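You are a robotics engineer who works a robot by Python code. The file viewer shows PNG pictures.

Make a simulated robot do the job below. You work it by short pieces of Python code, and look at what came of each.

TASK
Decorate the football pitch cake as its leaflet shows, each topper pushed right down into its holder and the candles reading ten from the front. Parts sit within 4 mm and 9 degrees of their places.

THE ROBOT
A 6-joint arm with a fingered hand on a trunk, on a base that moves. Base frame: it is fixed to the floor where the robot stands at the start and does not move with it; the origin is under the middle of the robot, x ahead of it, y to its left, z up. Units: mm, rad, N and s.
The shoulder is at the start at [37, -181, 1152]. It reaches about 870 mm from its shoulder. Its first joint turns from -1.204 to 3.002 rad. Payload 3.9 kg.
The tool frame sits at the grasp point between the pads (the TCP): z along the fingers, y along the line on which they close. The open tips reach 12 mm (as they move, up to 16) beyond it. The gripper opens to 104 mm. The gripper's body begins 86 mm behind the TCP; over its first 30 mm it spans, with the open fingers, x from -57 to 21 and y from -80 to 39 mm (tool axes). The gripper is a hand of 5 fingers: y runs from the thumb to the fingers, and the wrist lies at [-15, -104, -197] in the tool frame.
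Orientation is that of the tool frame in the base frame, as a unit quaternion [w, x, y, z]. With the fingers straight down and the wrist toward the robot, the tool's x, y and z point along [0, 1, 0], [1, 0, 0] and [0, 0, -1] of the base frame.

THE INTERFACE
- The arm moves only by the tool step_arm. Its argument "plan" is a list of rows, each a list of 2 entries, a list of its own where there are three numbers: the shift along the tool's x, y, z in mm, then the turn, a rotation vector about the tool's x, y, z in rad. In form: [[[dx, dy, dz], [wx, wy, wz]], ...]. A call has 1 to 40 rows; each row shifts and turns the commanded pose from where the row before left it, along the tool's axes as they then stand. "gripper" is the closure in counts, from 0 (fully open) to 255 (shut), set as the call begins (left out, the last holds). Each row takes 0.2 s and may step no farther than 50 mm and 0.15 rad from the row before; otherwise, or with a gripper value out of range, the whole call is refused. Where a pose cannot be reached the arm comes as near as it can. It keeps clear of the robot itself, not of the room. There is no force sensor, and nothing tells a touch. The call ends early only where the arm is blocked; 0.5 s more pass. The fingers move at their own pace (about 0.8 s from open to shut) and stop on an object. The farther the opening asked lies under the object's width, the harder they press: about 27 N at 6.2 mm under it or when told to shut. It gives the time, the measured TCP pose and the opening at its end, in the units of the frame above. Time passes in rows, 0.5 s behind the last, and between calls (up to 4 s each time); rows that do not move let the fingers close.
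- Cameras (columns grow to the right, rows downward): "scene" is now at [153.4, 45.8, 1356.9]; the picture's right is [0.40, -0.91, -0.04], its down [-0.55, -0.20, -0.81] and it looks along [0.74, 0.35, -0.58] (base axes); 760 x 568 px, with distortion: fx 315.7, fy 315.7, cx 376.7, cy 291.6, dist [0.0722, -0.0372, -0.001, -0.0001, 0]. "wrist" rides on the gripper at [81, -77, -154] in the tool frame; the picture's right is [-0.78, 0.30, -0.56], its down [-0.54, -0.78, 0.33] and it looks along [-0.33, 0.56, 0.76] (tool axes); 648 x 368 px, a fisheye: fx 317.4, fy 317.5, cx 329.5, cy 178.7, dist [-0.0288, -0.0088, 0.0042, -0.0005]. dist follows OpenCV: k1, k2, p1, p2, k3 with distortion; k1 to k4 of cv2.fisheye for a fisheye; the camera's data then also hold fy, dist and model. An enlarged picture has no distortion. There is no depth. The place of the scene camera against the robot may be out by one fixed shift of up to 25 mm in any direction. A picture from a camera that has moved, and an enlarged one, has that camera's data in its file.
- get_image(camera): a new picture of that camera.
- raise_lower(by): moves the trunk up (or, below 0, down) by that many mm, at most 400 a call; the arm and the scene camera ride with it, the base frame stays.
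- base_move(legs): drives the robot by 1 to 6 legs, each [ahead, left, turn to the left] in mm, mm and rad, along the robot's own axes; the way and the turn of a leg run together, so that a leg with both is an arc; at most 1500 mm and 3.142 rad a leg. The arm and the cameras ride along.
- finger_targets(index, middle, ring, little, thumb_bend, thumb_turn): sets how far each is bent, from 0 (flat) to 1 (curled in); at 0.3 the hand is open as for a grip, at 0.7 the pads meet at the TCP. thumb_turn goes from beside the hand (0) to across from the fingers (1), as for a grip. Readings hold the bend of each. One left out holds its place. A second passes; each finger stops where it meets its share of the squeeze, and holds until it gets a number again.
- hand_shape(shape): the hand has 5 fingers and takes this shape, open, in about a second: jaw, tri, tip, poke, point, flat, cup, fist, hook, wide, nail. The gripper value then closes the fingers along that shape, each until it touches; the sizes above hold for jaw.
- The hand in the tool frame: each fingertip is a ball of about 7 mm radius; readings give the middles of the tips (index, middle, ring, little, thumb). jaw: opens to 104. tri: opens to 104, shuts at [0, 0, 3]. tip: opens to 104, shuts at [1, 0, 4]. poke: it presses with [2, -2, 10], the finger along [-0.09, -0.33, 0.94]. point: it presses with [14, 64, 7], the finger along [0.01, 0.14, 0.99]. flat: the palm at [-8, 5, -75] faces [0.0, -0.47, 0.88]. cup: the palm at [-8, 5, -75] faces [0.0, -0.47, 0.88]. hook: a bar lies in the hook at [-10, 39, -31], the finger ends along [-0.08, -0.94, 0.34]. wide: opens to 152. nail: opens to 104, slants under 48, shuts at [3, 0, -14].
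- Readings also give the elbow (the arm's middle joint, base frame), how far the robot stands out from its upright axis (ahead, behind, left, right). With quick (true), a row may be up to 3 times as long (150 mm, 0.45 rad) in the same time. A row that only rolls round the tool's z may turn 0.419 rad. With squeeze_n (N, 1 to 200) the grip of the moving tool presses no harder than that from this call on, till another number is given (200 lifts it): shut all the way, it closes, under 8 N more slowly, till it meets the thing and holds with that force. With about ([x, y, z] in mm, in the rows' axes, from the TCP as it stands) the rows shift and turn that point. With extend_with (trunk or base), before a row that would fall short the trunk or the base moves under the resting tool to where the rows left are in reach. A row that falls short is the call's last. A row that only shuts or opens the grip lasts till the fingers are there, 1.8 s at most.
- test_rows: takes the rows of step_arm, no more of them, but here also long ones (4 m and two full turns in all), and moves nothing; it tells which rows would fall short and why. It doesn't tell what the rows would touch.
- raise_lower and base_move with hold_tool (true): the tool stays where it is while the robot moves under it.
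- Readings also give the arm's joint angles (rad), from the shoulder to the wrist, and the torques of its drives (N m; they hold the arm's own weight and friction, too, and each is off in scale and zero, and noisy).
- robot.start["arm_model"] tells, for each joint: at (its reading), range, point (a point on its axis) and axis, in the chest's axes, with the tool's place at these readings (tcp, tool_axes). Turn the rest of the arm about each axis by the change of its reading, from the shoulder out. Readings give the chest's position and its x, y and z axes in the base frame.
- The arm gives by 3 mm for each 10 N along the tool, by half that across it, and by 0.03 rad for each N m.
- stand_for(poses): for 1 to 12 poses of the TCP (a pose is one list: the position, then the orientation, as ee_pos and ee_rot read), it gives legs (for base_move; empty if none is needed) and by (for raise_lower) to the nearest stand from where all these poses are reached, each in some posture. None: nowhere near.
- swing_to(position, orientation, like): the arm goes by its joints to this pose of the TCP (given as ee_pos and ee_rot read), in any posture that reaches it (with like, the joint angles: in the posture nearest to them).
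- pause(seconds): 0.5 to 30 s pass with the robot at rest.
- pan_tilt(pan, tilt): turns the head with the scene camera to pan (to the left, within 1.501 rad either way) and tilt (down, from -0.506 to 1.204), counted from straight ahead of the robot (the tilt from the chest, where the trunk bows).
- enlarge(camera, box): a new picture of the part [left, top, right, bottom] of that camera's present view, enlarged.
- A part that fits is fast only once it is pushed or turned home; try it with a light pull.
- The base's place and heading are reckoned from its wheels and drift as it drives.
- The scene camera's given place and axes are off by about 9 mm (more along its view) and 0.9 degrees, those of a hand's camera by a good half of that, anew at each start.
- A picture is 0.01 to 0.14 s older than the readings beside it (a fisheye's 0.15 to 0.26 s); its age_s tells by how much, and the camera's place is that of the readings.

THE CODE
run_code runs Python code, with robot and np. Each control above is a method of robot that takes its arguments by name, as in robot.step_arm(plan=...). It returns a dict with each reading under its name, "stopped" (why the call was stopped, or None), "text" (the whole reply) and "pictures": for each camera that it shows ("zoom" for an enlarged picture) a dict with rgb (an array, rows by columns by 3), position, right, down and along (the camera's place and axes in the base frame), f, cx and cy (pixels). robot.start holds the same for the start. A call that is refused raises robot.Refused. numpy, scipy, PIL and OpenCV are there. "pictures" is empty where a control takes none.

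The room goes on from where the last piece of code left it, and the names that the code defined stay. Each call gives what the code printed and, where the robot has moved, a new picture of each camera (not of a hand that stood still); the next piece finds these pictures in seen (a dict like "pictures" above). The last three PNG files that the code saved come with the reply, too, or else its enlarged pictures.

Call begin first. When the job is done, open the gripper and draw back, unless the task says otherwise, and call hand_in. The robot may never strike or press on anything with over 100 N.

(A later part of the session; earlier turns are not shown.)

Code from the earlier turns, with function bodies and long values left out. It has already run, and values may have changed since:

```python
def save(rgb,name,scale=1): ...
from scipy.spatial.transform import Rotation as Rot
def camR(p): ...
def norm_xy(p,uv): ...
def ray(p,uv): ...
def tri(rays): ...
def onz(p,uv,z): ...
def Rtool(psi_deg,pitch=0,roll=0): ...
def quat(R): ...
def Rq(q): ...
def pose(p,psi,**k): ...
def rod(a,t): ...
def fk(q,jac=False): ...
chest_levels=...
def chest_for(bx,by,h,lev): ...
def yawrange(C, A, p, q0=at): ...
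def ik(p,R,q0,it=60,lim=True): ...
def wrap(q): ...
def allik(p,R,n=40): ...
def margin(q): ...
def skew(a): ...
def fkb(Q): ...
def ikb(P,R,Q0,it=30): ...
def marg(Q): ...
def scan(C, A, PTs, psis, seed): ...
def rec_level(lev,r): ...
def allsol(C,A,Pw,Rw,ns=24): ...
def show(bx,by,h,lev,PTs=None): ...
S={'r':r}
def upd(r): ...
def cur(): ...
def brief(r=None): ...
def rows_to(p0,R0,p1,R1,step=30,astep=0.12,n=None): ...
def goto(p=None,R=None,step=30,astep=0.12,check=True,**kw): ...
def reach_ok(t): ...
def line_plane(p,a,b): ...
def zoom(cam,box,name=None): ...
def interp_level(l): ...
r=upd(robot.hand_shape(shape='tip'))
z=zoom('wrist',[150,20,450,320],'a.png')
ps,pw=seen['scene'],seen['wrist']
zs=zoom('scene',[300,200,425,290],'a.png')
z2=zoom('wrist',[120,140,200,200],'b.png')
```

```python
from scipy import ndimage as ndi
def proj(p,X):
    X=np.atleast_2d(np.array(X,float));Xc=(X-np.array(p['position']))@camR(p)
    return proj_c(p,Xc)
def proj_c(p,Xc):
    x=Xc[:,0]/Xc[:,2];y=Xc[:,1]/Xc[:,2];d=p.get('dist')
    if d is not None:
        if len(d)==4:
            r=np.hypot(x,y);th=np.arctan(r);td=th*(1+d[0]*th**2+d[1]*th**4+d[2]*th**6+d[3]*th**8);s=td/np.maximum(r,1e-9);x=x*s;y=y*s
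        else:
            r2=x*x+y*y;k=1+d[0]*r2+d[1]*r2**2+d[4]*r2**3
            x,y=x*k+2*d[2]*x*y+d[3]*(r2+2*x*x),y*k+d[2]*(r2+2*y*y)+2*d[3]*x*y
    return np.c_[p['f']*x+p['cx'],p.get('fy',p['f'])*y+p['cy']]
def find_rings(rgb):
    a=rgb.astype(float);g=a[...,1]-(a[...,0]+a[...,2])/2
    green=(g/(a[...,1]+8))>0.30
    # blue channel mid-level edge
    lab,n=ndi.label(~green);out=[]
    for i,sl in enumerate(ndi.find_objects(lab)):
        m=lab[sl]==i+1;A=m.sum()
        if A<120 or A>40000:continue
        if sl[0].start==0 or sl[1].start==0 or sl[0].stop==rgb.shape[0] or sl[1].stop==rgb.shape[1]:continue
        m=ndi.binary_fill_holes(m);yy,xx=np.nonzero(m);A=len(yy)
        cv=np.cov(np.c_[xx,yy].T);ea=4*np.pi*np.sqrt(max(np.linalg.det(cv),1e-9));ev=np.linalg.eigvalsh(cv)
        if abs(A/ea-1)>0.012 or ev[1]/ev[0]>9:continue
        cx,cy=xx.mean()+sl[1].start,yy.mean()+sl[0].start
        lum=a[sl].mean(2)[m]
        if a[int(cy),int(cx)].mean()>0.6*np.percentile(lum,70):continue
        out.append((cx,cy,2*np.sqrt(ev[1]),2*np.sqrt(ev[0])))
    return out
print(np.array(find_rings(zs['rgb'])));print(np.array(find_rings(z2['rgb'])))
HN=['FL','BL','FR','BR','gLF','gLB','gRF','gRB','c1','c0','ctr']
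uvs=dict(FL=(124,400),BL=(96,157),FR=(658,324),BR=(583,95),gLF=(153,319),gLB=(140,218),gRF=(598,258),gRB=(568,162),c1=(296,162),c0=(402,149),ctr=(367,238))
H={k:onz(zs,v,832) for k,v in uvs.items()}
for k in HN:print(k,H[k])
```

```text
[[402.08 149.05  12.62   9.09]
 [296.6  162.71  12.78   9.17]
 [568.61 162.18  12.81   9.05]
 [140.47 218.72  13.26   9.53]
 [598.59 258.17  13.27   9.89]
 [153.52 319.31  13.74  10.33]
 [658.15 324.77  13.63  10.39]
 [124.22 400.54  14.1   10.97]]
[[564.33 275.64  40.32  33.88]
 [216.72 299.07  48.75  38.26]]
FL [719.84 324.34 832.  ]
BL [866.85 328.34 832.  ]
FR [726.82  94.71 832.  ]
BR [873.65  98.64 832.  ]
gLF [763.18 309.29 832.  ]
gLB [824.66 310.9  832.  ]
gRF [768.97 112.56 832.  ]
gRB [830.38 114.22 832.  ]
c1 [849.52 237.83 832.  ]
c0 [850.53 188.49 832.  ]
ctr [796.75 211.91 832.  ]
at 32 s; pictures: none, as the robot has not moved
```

```python
from scipy.optimize import least_squares
CAL={'wrist':np.zeros(6),'scene':np.zeros(6),'shift':np.zeros(3)}
def fix(p,cam,cal=None):
    cal=cal or CAL;c=cal[cam];R=camR(p);U,_,Vt=np.linalg.svd(R);R=U@Vt
    q=dict(p);q['position']=np.array(p['position'],float)+R@c[:3]+(cal['shift'] if cam=='scene' else 0)
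    R2=R@Rot.from_rotvec(c[3:]).as_matrix();q['right'],q['down'],q['along']=R2[:,0],R2[:,1],R2[:,2];return q
def meta(p): return {k:v for k,v in p.items() if k!='rgb'}
OBS=[];VIEWS=[]
def collect(cam,half=None,tol=14,names=None,store=True):
    p=robot.get_image(camera=cam)['pictures'][cam];pf=fix(p,cam);h,w=p['rgb'].shape[:2]
    half=half or (50 if cam=='wrist' else 48)
    names=names or HN
    uv=proj(pf,[H[k] for k in names]);todo=[(k,u) for k,u in zip(names,uv) if 5<u[0]<w-5 and 5<u[1]<h-5]
    found={}
    for k,u in todo:
        if k in found:continue
        x0=np.clip(u[0]-half,0,w-2*half);y0=np.clip(u[1]-half,0,h-2*half)
        z=zoom(cam,[x0,y0,x0+2*half,y0+2*half]);zf=fix(z,cam)
        for cx,cy,a,b in find_rings(z['rgb']):
            X=onz(zf,(cx,cy),H['ctr'][2]);d={n:np.linalg.norm(X-H[n]) for n in names};n=min(d,key=d.get)
            if d[n]<tol and n not in found: found[n]=(norm_xy(z,(cx,cy))[0],X)
    if store:
        VIEWS.append((cam,meta(p),{k:v for k,v in S['r'].items() if k not in('pictures','text')}))
        for n,(xy,X) in found.items(): OBS.append((len(VIEWS)-1,n,xy))
    return found
f=collect('wrist',tol=22);print({k:(v[1]-H[k]).round(1) for k,v in f.items()})
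f=collect('scene');print({k:(v[1]-H[k]).round(1) for k,v in f.items()})
for pp,psi,pitch,roll in[((800,150,950),0,0,0),((800,130,950),-30,0,0),((780,200,950),60,0,0),((720,160,950),45,0,0),((720,130,1000),80,0,0),((680,130,950),10,0,0),((700,100,930),-35,0,0),((830,180,930),20,0,0)]:
    try: goto(pp,Rtool(psi,pitch,roll))
    except RuntimeError as e: print(e);continue
    upd(robot.pause(seconds=0.5));brief()
    f=collect('wrist',tol=22);print({k:(v[1]-H[k]).round(1)[:2] for k,v in f.items()})
```

```text
{'gLF': array([-2.3, 11.3,  0. ]), 'FL': array([-5.3, 12.2,  0. ]), 'gLB': array([ 1.4, 12. ,  0. ]), 'FR': array([-4. , -1.7,  0. ]), 'c1': array([3. , 7.5, 0. ]), 'c0': array([3.6, 4.6, 0. ]), 'ctr': array([0.1, 5.3, 0. ])}
{'c0': array([ 0., -0.,  0.]), 'c1': array([-0.4, -0.1,  0. ]), 'gLB': array([-0.3, -0.1,  0. ]), 'gLF': array([-0.1, -0.2,  0. ]), 'FL': array([-0.1, -0. ,  0. ]), 'gRB': array([-0., -0.,  0.]), 'gRF': array([-0., -0.,  0.]), 'FR': array([-0.4,  0.2,  0. ])}
t 33.8 pos [800.3, 151.3, 949.7] psi 0.2 z [   0.1    0.1 -100. ] open 101.5 q [0.447, 0.531, 0.0, 1.531, 0.223, -1.389, 0.459] stop None
{'c0': array([2.6, 4.2]), 'gLF': array([-4.5, 11.9]), 'gRB': array([ 1.4, -0.9]), 'BL': array([ 3.4, 14.2]), 'gLB': array([-0.1, 12.4]), 'FR': array([-6.1, -3.6]), 'BR': array([ 4.4, -1.5]), 'c1': array([1.9, 7.1]), 'ctr': array([-1.5,  4.6])}
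t 35.7 pos [798.8, 129.2, 951.8] psi -29.9 z [   0.2    0.1 -100. ] open 101.5 q [0.522, 0.429, 0.0, 1.417, -0.124, -1.539, 0.881] stop None
{'gLF': array([-8.9, 10.4]), 'FL': array([-12.4,  11.3]), 'BL': array([-0.9, 13. ]), 'gLB': array([-4.4, 11.1]), 'gRF': array([-7.2, -3.4]), 'BR': array([ 0.3, -3. ]), 'gRB': array([-2.9, -2.8]), 'c1': array([-2.4,  5.7]), 'c0': array([-1.6,  2.4]), 'ctr': array([-5.8,  3.3])}
t 39.3 pos [780.7, 200.1, 948.3] psi 59.5 z [   0.3   -0.5 -100. ] open 101.5 q [0.553, 0.627, 0.0, 1.41, 0.932, -1.438, -0.574] stop None
{'FL': array([-8.9, 17.8]), 'gLF': array([-5.7, 16.7]), 'gLB': array([-1.5, 17.1]), 'gRF': array([-3.9,  2.7]), 'c1': array([ 0.3, 12.1]), 'c0': array([1.1, 8.9]), 'ctr': array([-2.6,  9.8])}
t 41.1 pos [720.8, 158.3, 950.6] psi 45.1 z [  -0.4    0.2 -100. ] open 101.5 q [0.15, 0.885, 0.0, 1.817, 0.969, -1.218, -0.07] stop None
{'FL': array([-2.1, 20.4]), 'gLF': array([ 1.1, 19.2]), 'gLB': array([ 5.1, 19.5]), 'c1': array([ 6.7, 14.4]), 'ctr': array([ 3.6, 12.2]), 'c0': array([ 7.3, 11.2])}
t 43.1 pos [720.7, 133.9, 999.6] psi 80.1 z [   0.     0.2 -100. ] open 101.5 q [0.384, 0.988, 0.0, 1.588, 1.466, -1.503, -0.787] stop None
{'c1': array([-3.1, 17.5]), 'gRF': array([-5.7, 11.2]), 'FR': array([-8. , 10.3]), 'gLF': array([-7.2, 20.8]), 'ctr': array([-4.9, 16. ]), 'c0': array([-2.2, 15.5])}
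t 46.3 pos [678.4, 126.0, 950.0] psi 9.7 z [   0.3    0.  -100. ] open 101.5 q [-0.14, 0.97, 0.0, 2.082, 0.506, -1.25, 0.812] stop None
{'gLF': array([ 6.6, 15.8]), 'FL': array([ 3.2, 16.9]), 'gLB': array([10.9, 16.4]), 'c1': array([12.3, 10.9]), 'FR': array([3.8, 0.5]), 'gRF': array([7. , 1.7]), 'c0': array([12.7,  7.7])}
t 49.2 pos [701.7, 99.6, 929.9] psi -34.5 z [  -0.1   -0.3 -100. ] open 101.5 q [0.171, 0.525, 0.0, 1.829, -0.058, -1.696, 1.098] stop None
{'FL': array([-3.4, 14.6]), 'c1': array([7.3, 8.4]), 'gLB': array([ 5.3, 14.2]), 'c0': array([7.9, 4.8]), 'FR': array([-2.1, -3. ]), 'gRB': array([ 6. , -1.1]), 'gLF': array([ 0.3, 13.5]), 'gRF': array([ 1.4, -1.7]), 'ctr': array([3.3, 5.7])}
t 52.3 pos [829.8, 181.6, 930.3] psi 19.8 z [   0.2   -0.1 -100. ] open 101.5 q [0.571, 0.501, 0.0, 1.311, 0.412, -1.248, 0.044] stop None
{'gLF': array([-7.3, 13.1]), 'FL': array([-11.3,  14.4]), 'BL': array([ 1.6, 15.5]), 'gLB': array([-2.2, 13.6]), 'c1': array([-0.1,  7.6]), 'c0': array([0.6, 3.8]), 'ctr': array([-4. ,  4.8])}
at 52 s; pictures: scene, wrist, 151_zoom.png, 152_zoom.png, 153_zoom.png
```

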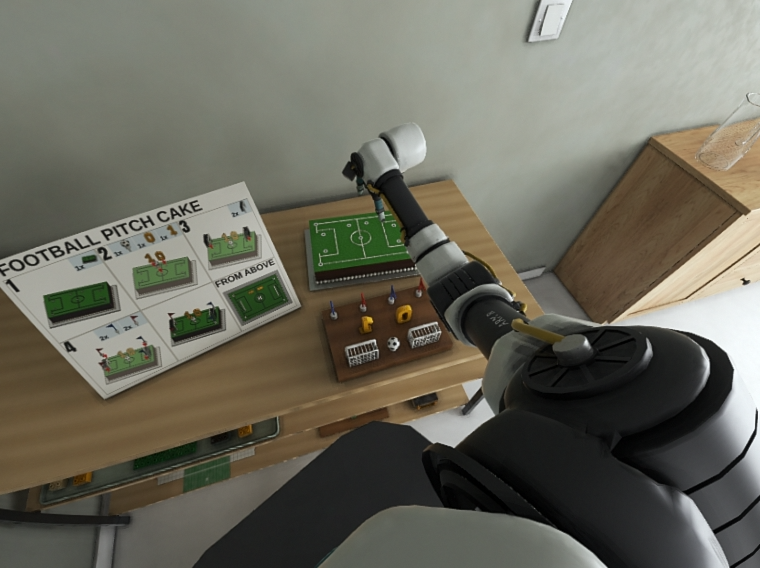

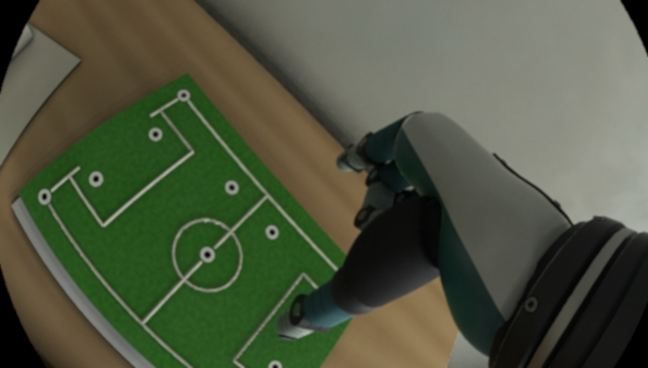

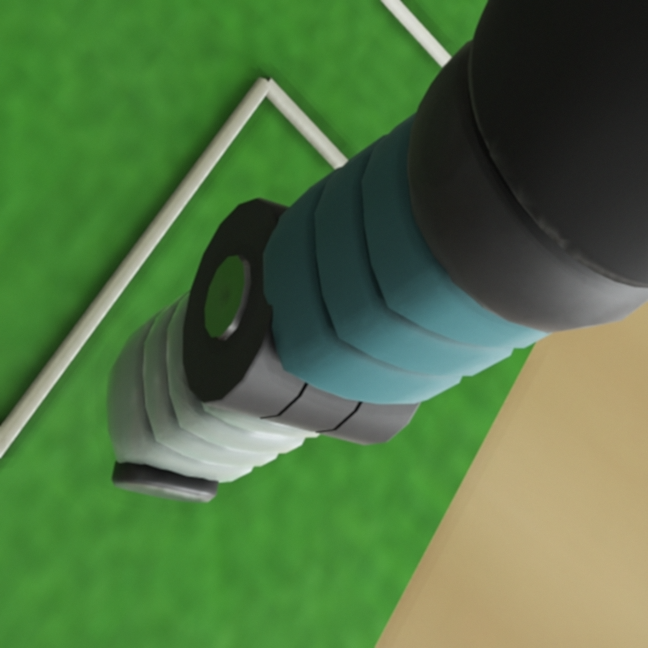

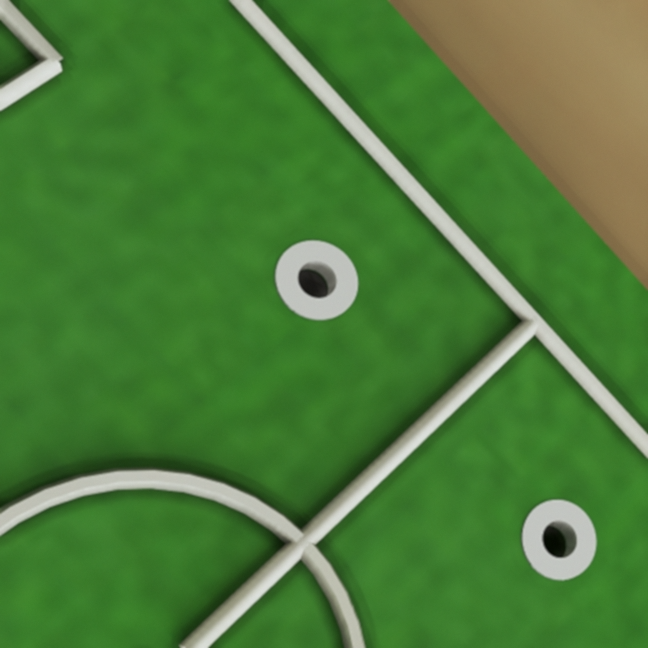

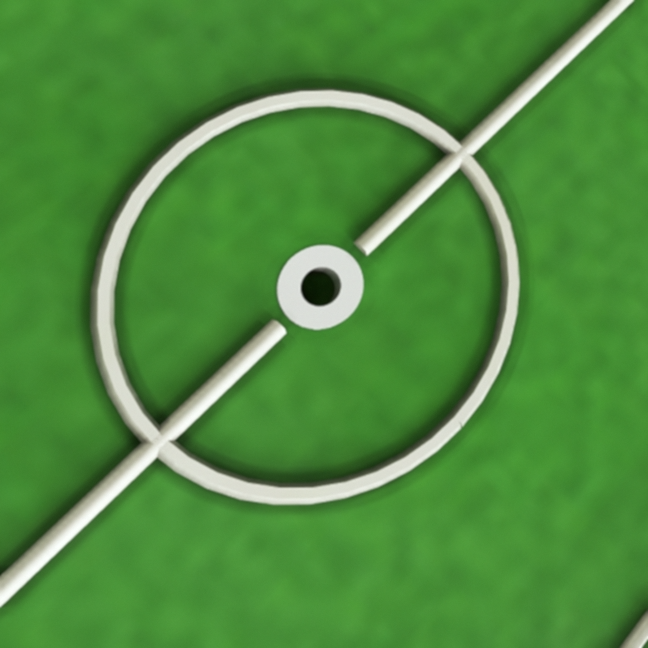

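```python
def ba(per_view=True,sig_t=0.7,sig_r=0.0025,verbose=True,cams=('wrist',),intr=False):
    obs=[o for o in OBS if VIEWS[o[0]][0] in cams];vs=sorted({o[0] for o in obs});vi={v:i for i,v in enumerate(vs)}
    def unpack(x):
        cal={'wrist':x[0:6],'scene':x[6:12],'shift':np.zeros(3)}
        Hh={k:np.r_[x[13+2*i:15+2*i],x[12]] for i,k in enumerate(HN)}
        return cal,Hh,x[35:38],x[38:].reshape(-1,6)
    def res(x,split=False):
        cal,Hh,it,pv=unpack(x);out=[];ps={}
        for v in vs:
            cam,m,_=VIEWS[v];q=fix(m,cam,cal);R=camR(q);o=q['position']
            if per_view: o=o+pv[vi[v],:3];R=Rot.from_rotvec(pv[vi[v],3:]).as_matrix()@R
            ps[v]=(o,R)
        for v,n,xy in obs:
            o,R=ps[v];Xc=R.T@(Hh[n]-o);pr=Xc[:2]/Xc[2]
            if intr and VIEWS[v][0]=='wrist': pr=pr*(1+it[0])
            out.append((pr-xy)*Xc[2]/0.08)
        out=np.concatenate(out)
        pri=np.r_[x[0:3]/5,x[3:6]/0.01,x[6:9]/20,x[9:12]/0.016,it/0.01,(pv/np.r_[[sig_t]*3,[sig_r]*3]).ravel()]
        return (out,pri) if split else np.r_[out,pri]
    x0=np.r_[CAL['wrist'],CAL['scene'],H['ctr'][2],np.concatenate([H[k][:2] for k in HN]),np.zeros(3),np.zeros(6*len(vs))]
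    s=least_squares(res,x0,x_scale=np.r_[[1]*3,[.003]*3,[1]*3,[.003]*3,[1]*23,[.003]*3,([1]*3+[.003]*3)*len(vs)],loss='soft_l1',f_scale=3)
    cal,Hh,it,pv=unpack(s.x);o,_=res(s.x,True)
    if verbose:
        cov=np.linalg.inv(s.jac.T@s.jac);sd=np.sqrt(np.diag(cov))
        print('rms mm',np.sqrt(np.mean(o**2))*0.08,'wrist',cal['wrist'][:3],np.degrees(cal['wrist'][3:]),'sd',sd[:3],'z',s.x[12].round(2),sd[12].round(2),'scene',cal['scene'][:3],np.degrees(cal['scene'][3:]),'intr',it*100)
        if per_view:
            for v in vs: print(v,VIEWS[v][0],pv[vi[v],:3],np.degrees(pv[vi[v],3:]))
    return cal,Hh
ba(False)
cal,Hh=ba(True,intr=True)
cal,Hh=ba(True)
for k in HN:print(k,Hh[k])
print([np.linalg.norm(Hh[a]-Hh[b]).round(2) for a,b in[('FL','FR'),('BL','BR'),('FL','BL'),('FR','BR'),('gLF','gLB'),('gRF','gRB'),('gLF','gRF'),('c1','c0')]])
save(zs['rgb'][:8,:8],'a.png')
```

```text
rms mm 0.5934360036841736 wrist [ 6.59 -0.56 -9.82] [-0.    0.58  0.08] sd [2.22 1.31 3.01] z 867.26 3.99 scene [ 0. -0. -0.] [ 0.  0. -0.] intr [0. 0. 0.]
rms mm 0.04621955590065543 wrist [ 0.93  2.88 -0.85] [-0.12  0.49  0.02] sd [2.84 1.77 3.84] z 855.99 5.15 scene [-0.  0. -0.] [-0. -0. -0.] intr [-0.01  0.    0.  ]
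0 wrist [ 0.48  0.47 -0.22] [0.   0.14 0.01]
2 wrist [-1.39  0.25 -0.01] [ 0.02 -0.05 -0.07]
3 wrist [ 0.21 -0.55  0.12] [-0.01 -0.   -0.03]
4 wrist [-0.33  0.2  -0.25] [ 0.04 -0.04 -0.05]
5 wrist [ 0.23 -0.05 -0.21] [-0.03  0.    0.04]
6 wrist [ 0.67 -0.65  0.64] [ 0.03 -0.08  0.03]
7 wrist [ 0.14  0.83 -0.15] [-0.01  0.03  0.04]
8 wrist [ 0.03 -0.56  0.89] [ 0.01 -0.01  0.01]
9 wrist [-0.23  0.07 -0.76] [ 0.01 -0.03  0.01]
rms mm 0.04628618267427354 wrist [ 0.92  2.89 -0.86] [-0.13  0.49  0.02] sd [2.84 1.77 3.84] z 855.99 5.15 scene [-0. -0. -0.] [-0. -0. -0.] intr [-0.  0.  0.]
0 wrist [ 0.49  0.46 -0.22] [0.   0.14 0.01]
2 wrist [-1.39  0.25 -0.01] [ 0.02 -0.05 -0.07]
3 wrist [ 0.21 -0.55  0.1 ] [-0.01  0.   -0.03]
4 wrist [-0.33  0.19 -0.25] [ 0.04 -0.04 -0.05]
5 wrist [ 0.22 -0.05 -0.2 ] [-0.03  0.    0.04]
6 wrist [ 0.67 -0.65  0.65] [ 0.03 -0.08  0.03]
7 wrist [ 0.15  0.82 -0.14] [-0.01  0.03  0.04]
8 wrist [ 0.03 -0.56  0.88] [ 0.01 -0.01  0.01]
9 wrist [-0.24  0.07 -0.77] [ 0.01 -0.03  0.01]
FL [710.4  324.31 855.99]
BL [854.88 328.69 855.99]
FR [717.26  99.59 855.99]
BR [861.7  103.95 855.99]
gLF [753.01 309.55 855.99]
gLB [813.2  311.36 855.99]
gRF [758.88 116.92 855.99]
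gRB [819.11 118.86 855.99]
c1 [837.5  239.79 855.99]
c0 [838.97 191.7  855.99]
ctr [786.05 214.09 855.99]
[np.float64(224.83), np.float64(224.85), np.float64(144.55), np.float64(144.51), np.float64(60.22), np.float64(60.25), np.float64(192.72), np.float64(48.12)]
at 52 s; pictures: a.png
```

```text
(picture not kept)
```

```python
CAL['wrist']=cal['wrist'];H=Hh
def blank(): save(np.zeros((4,4,3)),'blank.png')
for pp,psi,pitch,roll in[((760,150,950),20,25,0),((800,170,940),20,-30,0),((790,130,950),10,0,25),((740,200,950),20,0,-25),((770,120,950),-10,-20,20),((730,170,960),40,22,-15),((760,130,930),-15,0,0)]:
    try: goto(pp,Rtool(psi,pitch,roll))
    except RuntimeError as e: print(str(e)[:200]);continue
    upd(robot.pause(seconds=0.5));brief();print(S['r']['elbow'])
    f=collect('wrist',tol=15);print({k:(v[1]-H[k]).round(1)[:2] for k,v in f.items()})
ba(False)
cal,Hh=ba(True)
print([np.linalg.norm(Hh[a]-Hh[b]).round(2) for a,b in[('FL','FR'),('BL','BR'),('FL','BL'),('FR','BR'),('gLF','gLB'),('gRF','gRB'),('gLF','gRF'),('c1','c0')]])
blank()
```

```text
t 54.2 pos [760.6, 149.6, 949.0] psi 19.9 z [-39.9 -14.7 -90.5] open 101.5 q [0.693, 0.508, 0.0, 1.265, 0.417, -1.768, 0.01] stop None
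[453.9, 101.8, 1079.9]
{'gLF': array([0.6, 0.4]), 'FL': array([0.5, 0.5]), 'gRF': array([ 0.7, -0.1]), 'FR': array([ 0.6, -0.1]), 'gRB': array([ 0.8, -0.2]), 'BL': array([0.9, 0.6]), 'gLB': array([0.8, 0.5]), 'c1': array([0.9, 0.2]), 'c0': array([ 0.9, -0. ]), 'ctr': array([0.7, 0.2])}
t 57.3 pos [798.6, 168.9, 939.7] psi 19.7 z [ 46.7  17.8 -86.6] open 101.5 q [0.059, 0.639, 0.0, 1.674, 0.25, -0.574, 0.431] stop None
[331.2, -11.5, 1025.8]
{'gLF': array([ 0.3, -0.7]), 'gLB': array([ 0.4, -0.6]), 'c1': array([ 0.7, -0.7]), 'c0': array([ 0.8, -1. ]), 'ctr': array([ 0.6, -0.8])}
t 59.3 pos [791.0, 130.6, 952.0] psi 9.8 z [ -7.1  41.  -90.9] open 101.5 q [0.257, 0.894, 0.0, 1.52, 1.038, -1.037, 0.426] stop None
[396.5, -47.6, 1094.3]
{'gLF': array([0.8, 0. ]), 'gLB': array([0.7, 0.1]), 'FR': array([0.7, 0.3]), 'gRB': array([0.6, 0.1]), 'c1': array([0.7, 0.1]), 'c0': array([0.6, 0.1]), 'ctr': array([0.7, 0.1])}
t 61.9 pos [738.6, 199.5, 950.1] psi 20.1 z [ 14.9 -39.1 -90.8] open 101.5 q [0.356, 0.236, 0.0, 1.726, -0.225, -1.452, -0.028] stop None
[354.5, 142.9, 991.1]
{'FL': array([-0.9, -0.3]), 'gLB': array([-0.8, -0.5]), 'gRF': array([-1.2, -0.9]), 'gRB': array([-1.2, -1.1]), 'gLF': array([-0.9, -0.4]), 'c1': array([-1. , -0.6]), 'c0': array([-1.1, -0.7])}
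t 65.5 pos [770.8, 120.3, 951.4] psi -17.0 z [ 39.   25.5 -88.5] open 101.5 q [-0.058, 0.74, 0.0, 1.799, 0.023, -0.878, 1.274] stop None
[321.8, -47.9, 1041.9]
{'gLF': array([ 0.2, -0.8]), 'gLB': array([ 0.2, -0.9]), 'FR': array([-0. , -1.1]), 'gRB': array([ 0.2, -1.3]), 'c1': array([ 0.2, -1. ]), 'ctr': array([ 0.1, -1. ]), 'c0': array([ 0.2, -1.1])}
t 68.8 pos [732.1, 169.8, 958.4] psi 34.0 z [-13.1 -42.4 -89.6] open 101.5 q [0.536, 0.393, 0.0, 1.587, 0.183, -1.791, -0.286] stop None
[416.0, 118.6, 1036.1]
{'FL': array([0.2, 0. ]), 'gLB': array([ 0.3, -0.1]), 'gRF': array([-0.1, -0.2]), 'FR': array([-0.1, -0.2]), 'gRB': array([-0.2, -0.4]), 'gLF': array([ 0.3, -0.1]), 'c1': array([ 0.1, -0.2]), 'ctr': array([ 0.1, -0.1])}
t 72.3 pos [759.2, 130.9, 930.1] psi -15.0 z [   0.4    0.1 -100. ] open 101.5 q [0.3, 0.518, 0.0, 1.662, 0.068, -1.47, 0.763] stop None
[372.4, 51.9, 1018.7]
{'gRF': array([0.7, 1. ]), 'gLB': array([0.5, 1.2]), 'BR': array([0.8, 0.9]), 'gRB': array([0.6, 0.7]), 'gLF': array([0.4, 1.1]), 'FL': array([0.3, 1. ]), 'c1': array([0.6, 1. ]), 'c0': array([0.6, 1. ]), 'ctr': array([0.6, 1. ])}
rms mm 0.6011808879661021 wrist [ 0.83  2.97 -0.69] [-0.13  0.55  0.22] sd [0.11 0.14 0.08] z 855.7 0.06 scene [-0.  0. -0.] [ 0. -0.  0.] intr [0. 0. 0.]
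rms mm 0.041918295035110645 wrist [ 0.72  2.86 -0.55] [-0.17  0.54  0.09] sd [0.48 0.5  0.92] z 855.96 0.82 scene [-0.  0. -0.] [0. 0. 0.] intr [-0.  0. -0.]
0 wrist [ 0.55  0.43 -0.09] [-0.01  0.14  0.01]
2 wrist [-1.46  0.21  0.17] [ 0.01 -0.07 -0.07]
3 wrist [ 0.12 -0.59  0.33] [-0.03 -0.03 -0.03]
4 wrist [-0.26  0.08 -0.07] [ 0.02 -0.04 -0.05]
5 wrist [ 0.23 -0.05 -0.07] [-0.03 -0.    0.04]
6 wrist [ 0.68 -0.67  0.8 ] [ 0.02 -0.07  0.03]
7 wrist [0.19 0.85 0.01] [-0.    0.03  0.05]
8 wrist [-0.03 -0.48  1.07] [ 0.01 -0.04  0.  ]
9 wrist [-0.21 -0.07 -0.56] [-0.01 -0.03  0.01]
10 wrist [-0.15  0.04 -0.51] [-0.03  0.07 -0.03]
11 wrist [ 0.07  0.44 -0.43] [ 0.08  0.04 -0.01]
12 wrist [-0.43 -0.3   0.64] [-0.03  0.06  0.02]
13 wrist [ 1.01  0.22 -0.58] [ 0.01 -0.07  0.08]
14 wrist [-0.06  0.47 -0.33] [ 0.05 -0.03  0.07]
15 wrist [-0.08  0.14 -0.17] [-0.02 -0.02  0.07]
16 wrist [-0.32 -0.71 -0.08] [-0.05  0.02 -0.08]
[np.float64(224.72), np.float64(224.84), np.float64(144.49), np.float64(144.49), np.float64(60.19), np.float64(60.19), np.float64(192.62), np.float64(48.11)]
at 72 s; pictures: scene, wrist
```

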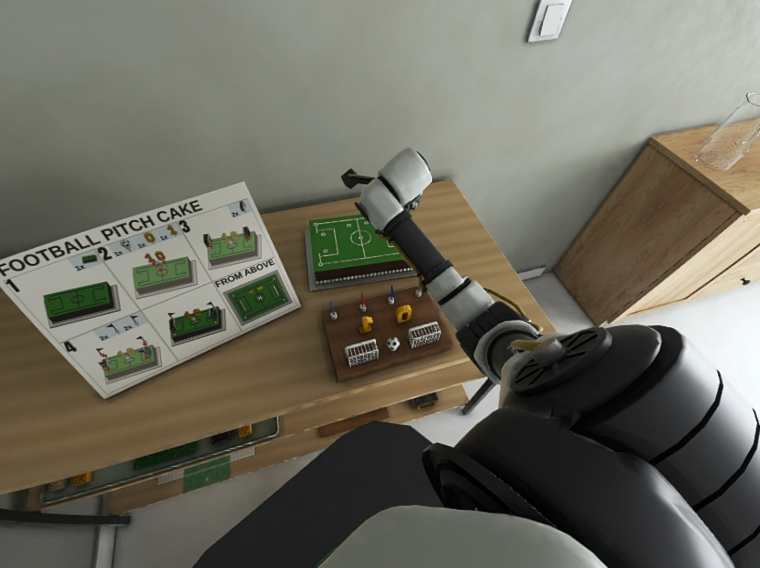

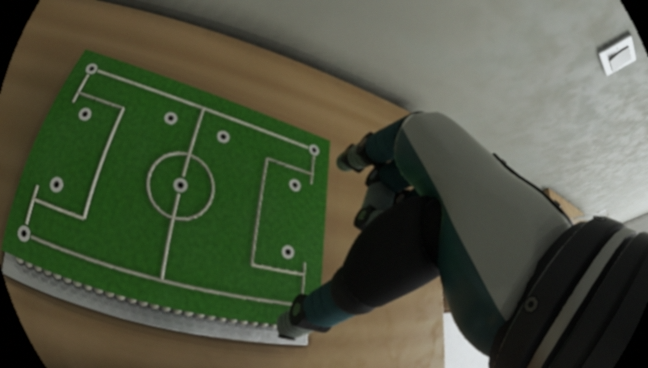

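```python
CAL['wrist']=cal['wrist'];H=Hh
UV=dict(FL=(-112,-72),BL=(-112,72),FR=(112,-72),BR=(112,72),gLF=(-96,-30),gLB=(-96,30),gRF=(96,-30),gRB=(96,30),c1=(-24,52),c0=(24,52),ctr=(0,0))
def cakeH(x,y,z,th):
    c,s=np.cos(th),np.sin(th)
    return {k:np.array([x+v*c+u*s,y+v*s-u*c,z]) for k,(u,v) in UV.items()}
def ba2(sig_t=0.5,sig_r=0.0012,verbose=True):
    obs=OBS;vs=sorted({o[0] for o in obs});vi={v:i for i,v in enumerate(vs)}
    def unpack(x): return {'wrist':x[0:6],'scene':x[6:12],'shift':x[16:19]},cakeH(*x[12:16]),x[19:].reshape(-1,6)
    def res(x,split=False):
        cal,Hh,pv=unpack(x);out=[];ps={}
        for v in vs:
            cam,m,_=VIEWS[v];q=fix(m,cam,cal);ps[v]=(q['position']+pv[vi[v],:3],Rot.from_rotvec(pv[vi[v],3:]).as_matrix()@camR(q))
        for v,n,xy in obs:
            o,R=ps[v];Xc=R.T@(Hh[n]-o);out.append((Xc[:2]/Xc[2]-xy)*Xc[2]/(0.05 if VIEWS[v][0]=='wrist' else 0.12))
        out=np.concatenate(out)
        pri=np.r_[x[0:3]/5,x[3:6]/0.01,x[6:9]/9,x[9:12]/0.016,x[16:19]/15,(pv/np.r_[[sig_t]*3,[sig_r]*3]).ravel()]
        return (out,pri) if split else np.r_[out,pri]
    x0=np.r_[CAL['wrist'],CAL['scene'],H['ctr'],0.03,CAL['shift'],np.zeros(6*len(vs))]
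    s=least_squares(res,x0,x_scale='jac',loss='soft_l1',f_scale=3)
    cal,Hh,pv=unpack(s.x);o,_=res(s.x,True)
    print('rms',np.sqrt(np.mean(o**2)),'wrist',cal['wrist'][:3],np.degrees(cal['wrist'][3:]),'scene',cal['scene'][:3],np.degrees(cal['scene'][3:]),cal['shift'],'cake',s.x[12:15],np.degrees(s.x[15]))
    if verbose:
        for v in vs:
            if VIEWS[v][0]=='scene':print(v,pv[vi[v],:3],np.degrees(pv[vi[v],3:]))
    return cal,Hh,s.x[12:16]
goto([700,40,980],Rtool(0));brief()
cal,Hh,CAKE=ba2();CAL.update(cal);H=Hh
for pan,tilt in[(-0.2,0.9),(-1.1,0.9),(-0.68,0.55),(-0.68,1.2),(-0.68,0.95)]:
    upd(robot.pan_tilt(pan=pan,tilt=tilt));upd(robot.pause(seconds=0.5));f=collect('scene',tol=20);print(len(f))
cal,Hh,CAKE=ba2();CAL.update(cal);H=Hh
blank()
```

```text
Traceback (most recent call last):
  File "code27", line 26, in <module>
    goto([700,40,980],Rtool(0));brief()
    ~~~~^^^^^^^^^^^^^^^^^^^^^^^
  File "code16", line 14, in goto
    if not reach_ok(t): raise RuntimeError('test_rows: '+t['text'])
                        ^^^^^^^^^^^^^^^^^^^^^^^^^^^^^^^^^^^^^^^^^^^
RuntimeError: test_rows: would fall short: row 4 (row 4: the arm can't take that pose from this posture; short by 29.0 mm and 0.07 rad; the last pose is in reach with the trunk moved by -350.0 mm; with extend_with the robot looks for a place from which the rows are in reach)
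fingertips at the last pose, as now bent (base frame): [[755.0, 39.0, 977.0], [695.0, 31.0, 1027.0], [692.0, 15.0, 1036.0], [691.0, 4.0, 1043.0], [639.0, 40.0, 979.0]]
at 72 s; pictures: scene, wrist
```

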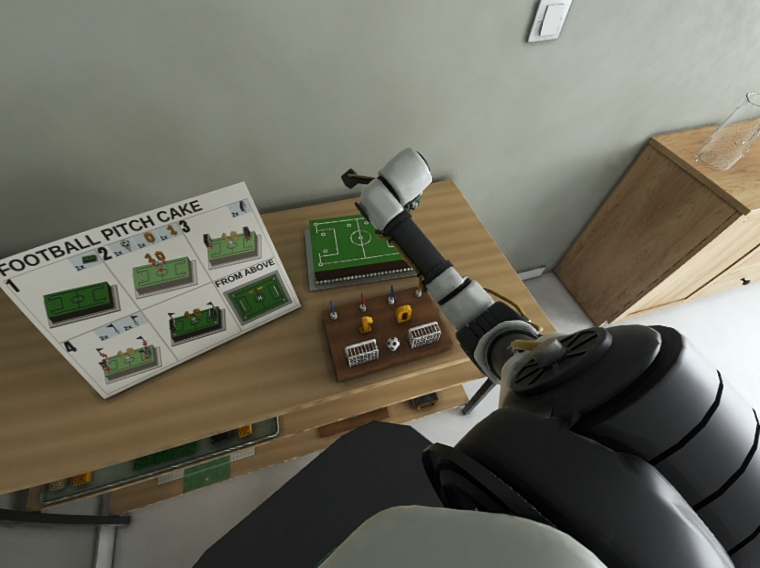

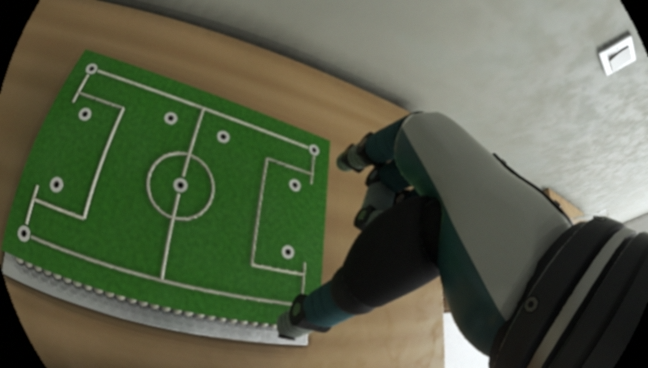

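```python
goto([740,120,980],Rtool(35));brief()
cal,Hh,CAKE=ba2();CAL.update(cal);H=Hh
for pan,tilt in[(-0.2,0.9),(-1.1,0.9),(-0.68,0.55),(-0.68,1.2),(-0.68,0.95)]:
    upd(robot.pan_tilt(pan=pan,tilt=tilt));upd(robot.pause(seconds=0.5));f=collect('scene',tol=20);print(len(f))
cal,Hh,CAKE=ba2();CAL.update(cal);H=Hh
blank()
```

```text
t 74.6 pos [740.9, 118.1, 981.4] psi 34.6 z [  -0.3   -0.5 -100. ] open 101.5 q [0.12, 1.031, 0.0, 1.819, 0.974, -1.166, 0.14] stop None
rms 0.8809893690452393 wrist [0.68 2.94 0.04] [-0.22  0.55  0.13] scene [ 0.5  -2.02 -1.54] [ 0.04 -0.21  0.06] [ 1.94 -1.67  6.77] cake [786.09 213.63 856.27] 1.5974742364097523
1 [ 0.   -0.    0.01] [ 0. -0.  0.]
8
8
8
8
8
rms 0.7888505384332494 wrist [0.68 2.92 0.04] [-0.22  0.56  0.14] scene [-4.32  2.12 -7.59] [ 0.08 -0.21  0.09] [ 7.64 -7.24  3.7 ] cake [786.1  213.61 856.28] 1.58131717660767
1 [ 0.03 -0.04  0.09] [-0.01  0.    0.  ]
17 [-0.03  0.02  0.11] [-0.02  0.    0.01]
18 [ 0.02  0.01 -0.07] [ 0.   -0.    0.02]
19 [ 0.1   0.12 -0.18] [ 0.04 -0.01 -0.01]
20 [ 0.07 -0.14 -0.17] [ 0.   -0.   -0.01]
21 [-0.18  0.01  0.22] [-0.01  0.    0.01]
at 84 s; pictures: scene, wrist
```

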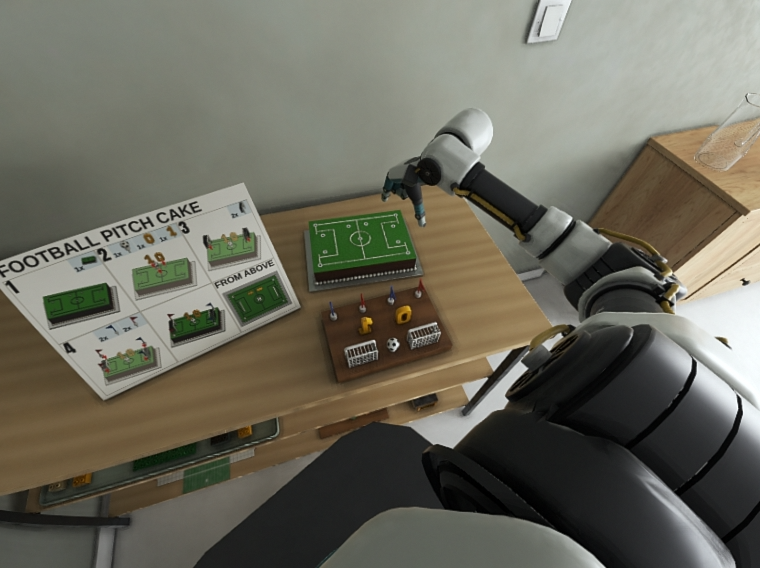

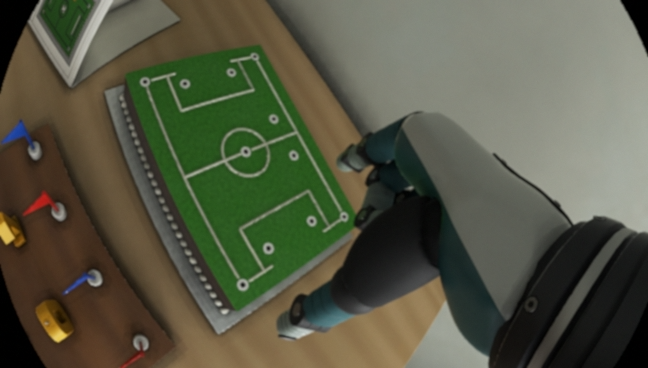

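```python
PIC={}
def shot(cam,X,half=None,name=None,key=None):
    # enlarged picture centred on world point X
    p=robot.get_image(camera=cam)['pictures'][cam];h,w=p['rgb'].shape[:2]
    u=proj(fix(p,cam),X)[0]
    hx,hy=half if isinstance(half,tuple) else ((half,half) if half else ((54,54) if cam=='wrist' else (63,47)))
    x0=np.clip(u[0]-hx,0,w-2*hx);y0=np.clip(u[1]-hy,0,h-2*hy)
    z=fix(zoom(cam,[x0,y0,x0+2*hx,y0+2*hy]),cam);z['cam']=cam;z['tool']=tool_from_reading()
    if name: save(z['rgb'],name)
    if key: PIC[key]=z
    return z
def tool_from_reading(): return cur()
shot('scene',(540,190,840),(72,56),'a.png','s_board')
goto([600,200,960],Rtool(20));upd(robot.pause(seconds=0.5));brief()
shot('wrist',(590,190,850),110,'b.png','w1')
```

```text
t 86.8 pos [598.0, 199.7, 957.6] psi 20.3 z [   0.1    0.2 -100. ] open 101.5 q [-0.117, 0.642, 0.0, 2.328, 0.356, -1.499, 0.569] stop None
at 87 s; pictures: scene, wrist, a.png, b.png
```

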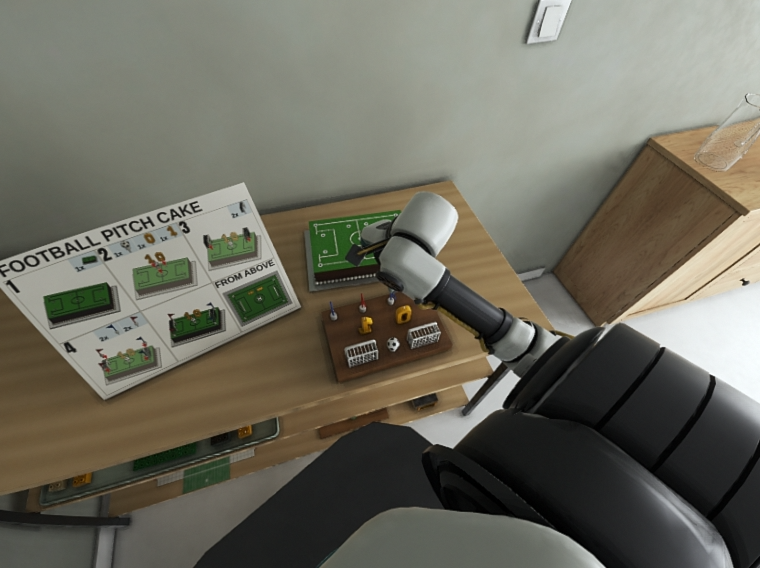

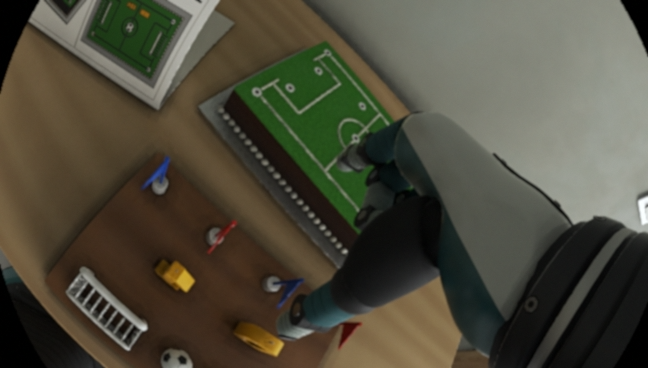

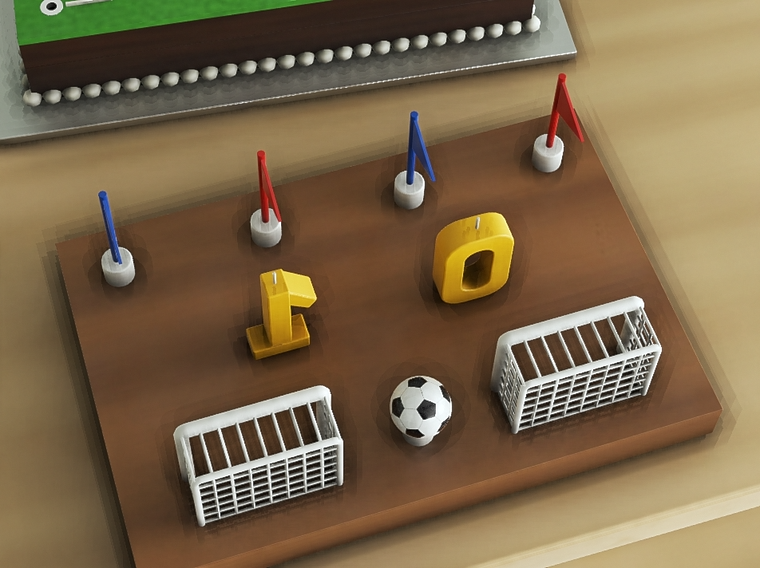

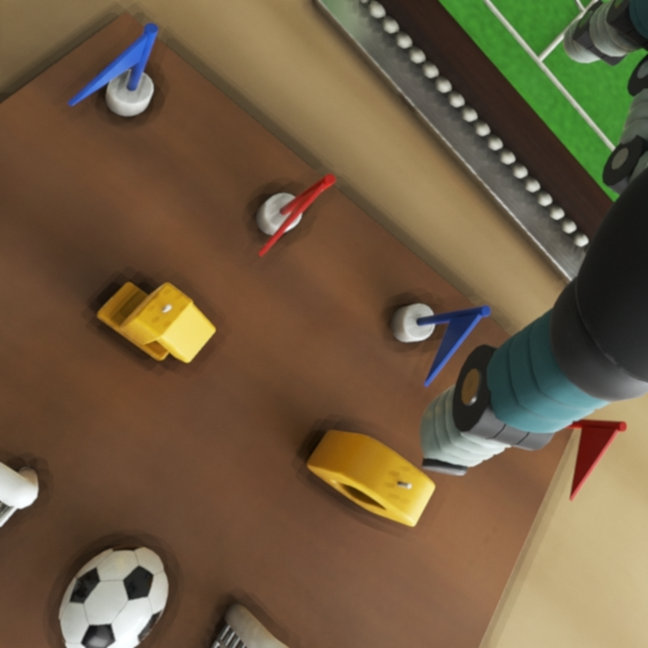

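```python
r=upd(robot.raise_lower(by=60,hold_tool=True));brief()
goto([590,120,930],Rtool(-35));upd(robot.pause(seconds=0.5));brief()
shot('wrist',(560,180,850),130,'a.png','w2')
goto([540,200,930],Rtool(25));upd(robot.pause(seconds=0.5));brief()
shot('wrist',(540,220,850),130,'b.png','w3')
goto([540,200,930],Rtool(90));upd(robot.pause(seconds=0.5));brief()
shot('wrist',(520,200,850),130,'c.png','w4')
```

```text
t 88.5 pos [597.7, 199.6, 957.7] psi 20.4 z [  -0.1    0.6 -100. ] open 101.5 q [-0.169, 0.482, 0.0, 2.189, 0.237, -1.361, 0.436] stop None
t 92.0 pos [590.9, 119.4, 931.1] psi -35.0 z [  -0.3   -0.6 -100. ] open 101.5 q [-0.143, 0.326, 0.0, 2.044, -0.284, -1.653, 1.157] stop None
t 94.8 pos [539.5, 198.1, 930.2] psi 24.8 z [   0.8    0.2 -100. ] open 101.5 q [-0.361, 0.414, 0.0, 2.285, 0.171, -1.258, 0.367] stop None
t 97.7 pos [540.5, 202.0, 928.1] psi 90.2 z [  -0.4   -0.  -100. ] open 101.5 q [-0.236, 0.904, 0.0, 2.101, 1.278, -1.166, -0.705] stop None
at 98 s; pictures: scene, wrist, a.png, b.png, c.png
```

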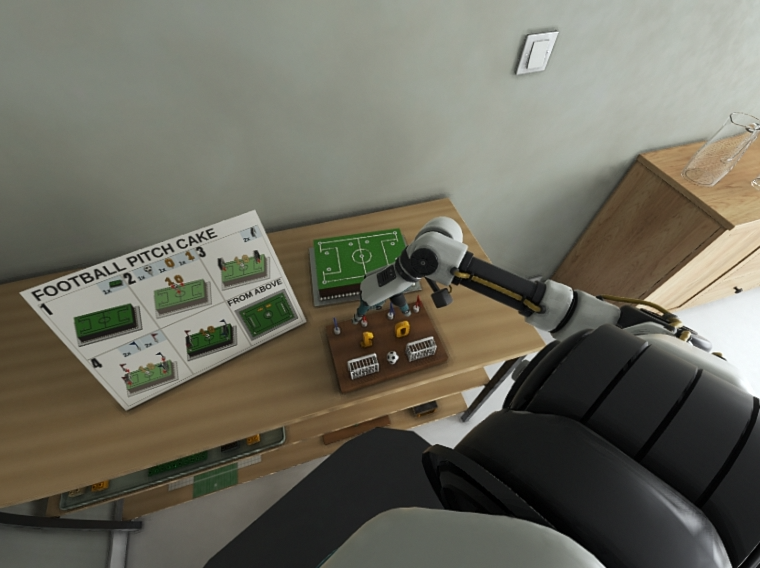

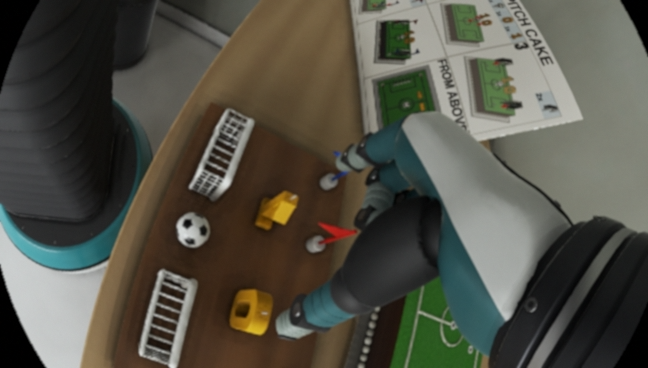

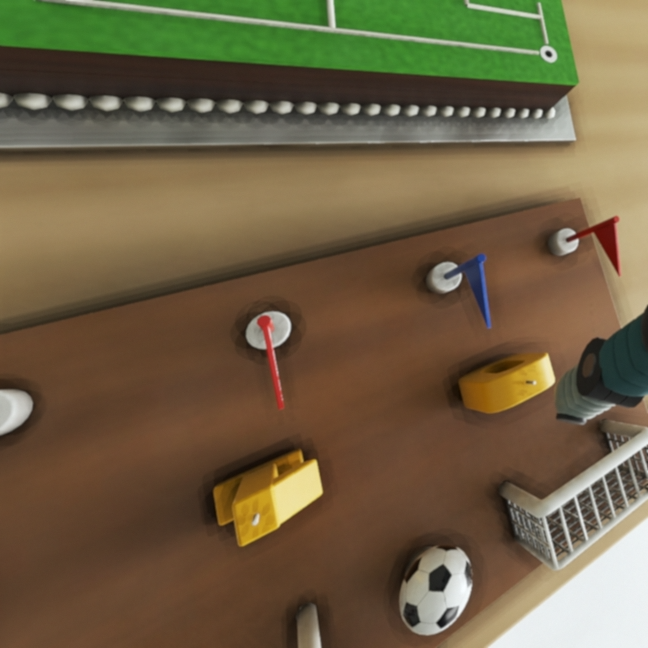

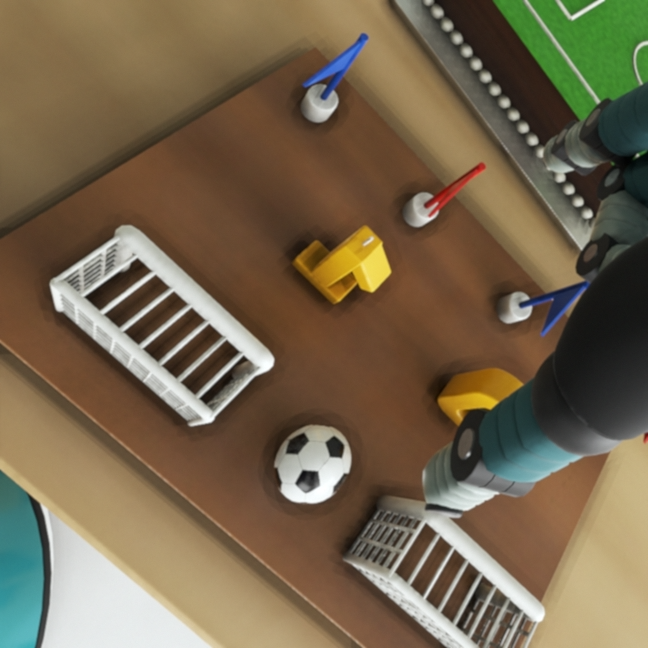

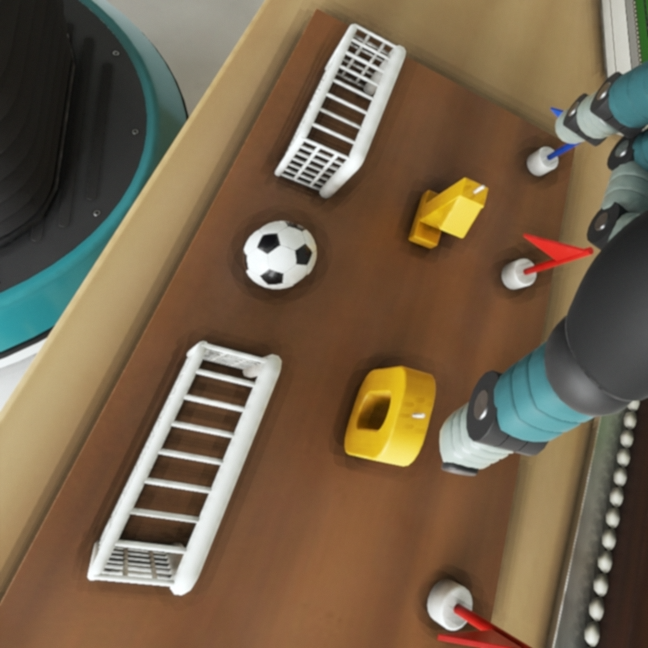

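```python
def T(**kw):
    X,e=tri([ray(PIC[k],v) for k,v in kw.items()]);return X,np.round(e,1)
F={}
F['bBL']=T(s_board=(56,242),w1=(124,12),w3=(315,48))
F['bBR']=T(w2=(581,198),s_board=(574,106))
F['bFL']=T(w4=(317,10),w3=(-38,258))
F['ball']=T(s_board=(421,406),w2=(436,589),w3=(313,464),w4=(280,255))
F['wick1']=T(s_board=(275,273),w1=(167,307),w2=(255,520),w3=(372,240),w4=(483,187))
F['wick0']=T(s_board=(478,218),w1=(409,485),w2=(534,382),w4=(422,415))
F['f1top']=T(s_board=(103,194),w1=(151,29),w3=(364,37))
F['f2top']=T(s_board=(261,154),w1=(330,180),w2=(264,321),w3=(481,166),w4=(590,251))
F['f3top']=T(s_board=(414,115),w1=(485,311),w2=(482,258))
F['f4top']=T(s_board=(562,77),w1=(622,426),w2=(616,218))
F['f1base']=T(s_board=(118,260),w1=(133,87),w3=(323,98),w4=(548,157))
F['f2base']=T(s_board=(265,221),w1=(283,211),w3=(426,207),w4=(525,271))
F['f3base']=T(s_board=(410,182),w1=(419,322),w2=(447,276),w3=(521,304))
F['f4base']=T(s_board=(549,146),w2=(568,239),w4=(457,609))
F['f1tip']=T(w1=(70,104),w3=(304,86),w4=(551,108))
F['f2tip']=T(w1=(261,255),w2=(281,407),w4=(524,236),s_board=(280,221))
F['f3tip']=T(w1=(426,386),w2=(489,328),w3=(543,335),s_board=(434,181))
F['f4tip']=T(w1=(572,499),w2=(619,276),s_board=(583,142))
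F['g1 frontL']=T(s_board=(180,431),w3=(125,234),w4=(400,51))
F['g1 frontR']=T(s_board=(323,392),w3=(265,361),w4=(354,163))
F['g1 rearL']=T(s_board=(194,482),w3=(54,283),w4=(354,27))
F['g1 rearR']=T(s_board=(340,440),w3=(209,419),w4=(296,139))
F['g2 frontL']=T(s_board=(503,340),w4=(273,362),w2=(541,508))
F['g2 frontR']=T(s_board=(638,302),w4=(182,586),w3=(536,612))
F['g2 rearL']=T(s_board=(523,385),w4=(202,345),w2=(556,565))
F['g2 rearR']=T(s_board=(658,346),w4=(93,576))
for k,v in F.items():print(k,*v)
```

```text
bBL [595.7  332.73 822.4 ] [1.  0.2 0.8]
bBR [632.13  77.05 825.96] [0.4 0.4]
bFL [432.99 309.5  824.25] [3.7 3.7]
ball [475.94 184.52 847.65] [0.3 0.6 1.1 0.8]
wick1 [529.14 237.53 882.76] [0.1 0.5 0.7 1.2 1. ]
wick0 [542.07 148.69 883.56] [0.4 0.7 0.5 0.5]
f1top [575.61 304.73 888.2 ] [0.4 0.6 0.5]
f2top [584.74 235.34 890.03] [0.4 1.1 0.3 0.9 0.7]
f3top [594.7  166.11 890.21] [0.4 0.6 0.2]
f4top [605.32  96.77 889.36] [0.2 0.5 0.3]
f1base [574.32 304.19 836.56] [0.4 1.3 0.9 0.9]
f2base [583.99 235.35 836.93] [0.7 0.8 1.1 0.8]
f3base [595.03 165.99 835.53] [0.1 0.7 0.3 0.4]
f4base [605.26  97.17 835.8 ] [0.5 0.2 0.5]
f1tip [546.93 299.86 878.5 ] [0.6 1.  0.8]
f2tip [557.72 231.23 877.68] [1.  0.5 0.4 0.6]
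f3tip [567.18 161.94 877.46] [0.9 0.7 0.3 0.4]
f4tip [577.85  92.57 876.62] [1.1 0.9 0.3]
g1 frontL [471.35 284.22 867.21] [0.4 1.4 1. ]
g1 frontR [479.99 225.06 866.38] [0.  0.8 0.8]
g1 rearL [449.4  281.19 866.44] [0.1 1.3 1.2]
g1 rearR [457.33 221.4  867.07] [0.4 0.5 0.2]
g2 frontL [491.81 147.31 866.6 ] [0.3 0.5 0.6]
g2 frontR [500.19  87.02 865.26] [0.6 0.6 1. ]
g2 rearL [470.06 143.89 866.47] [0.2 0.4 0.3]
g2 rearR [478.47  84.53 866.79] [0.2 0.2]
at 98 s; pictures: none, as the robot has not moved
```

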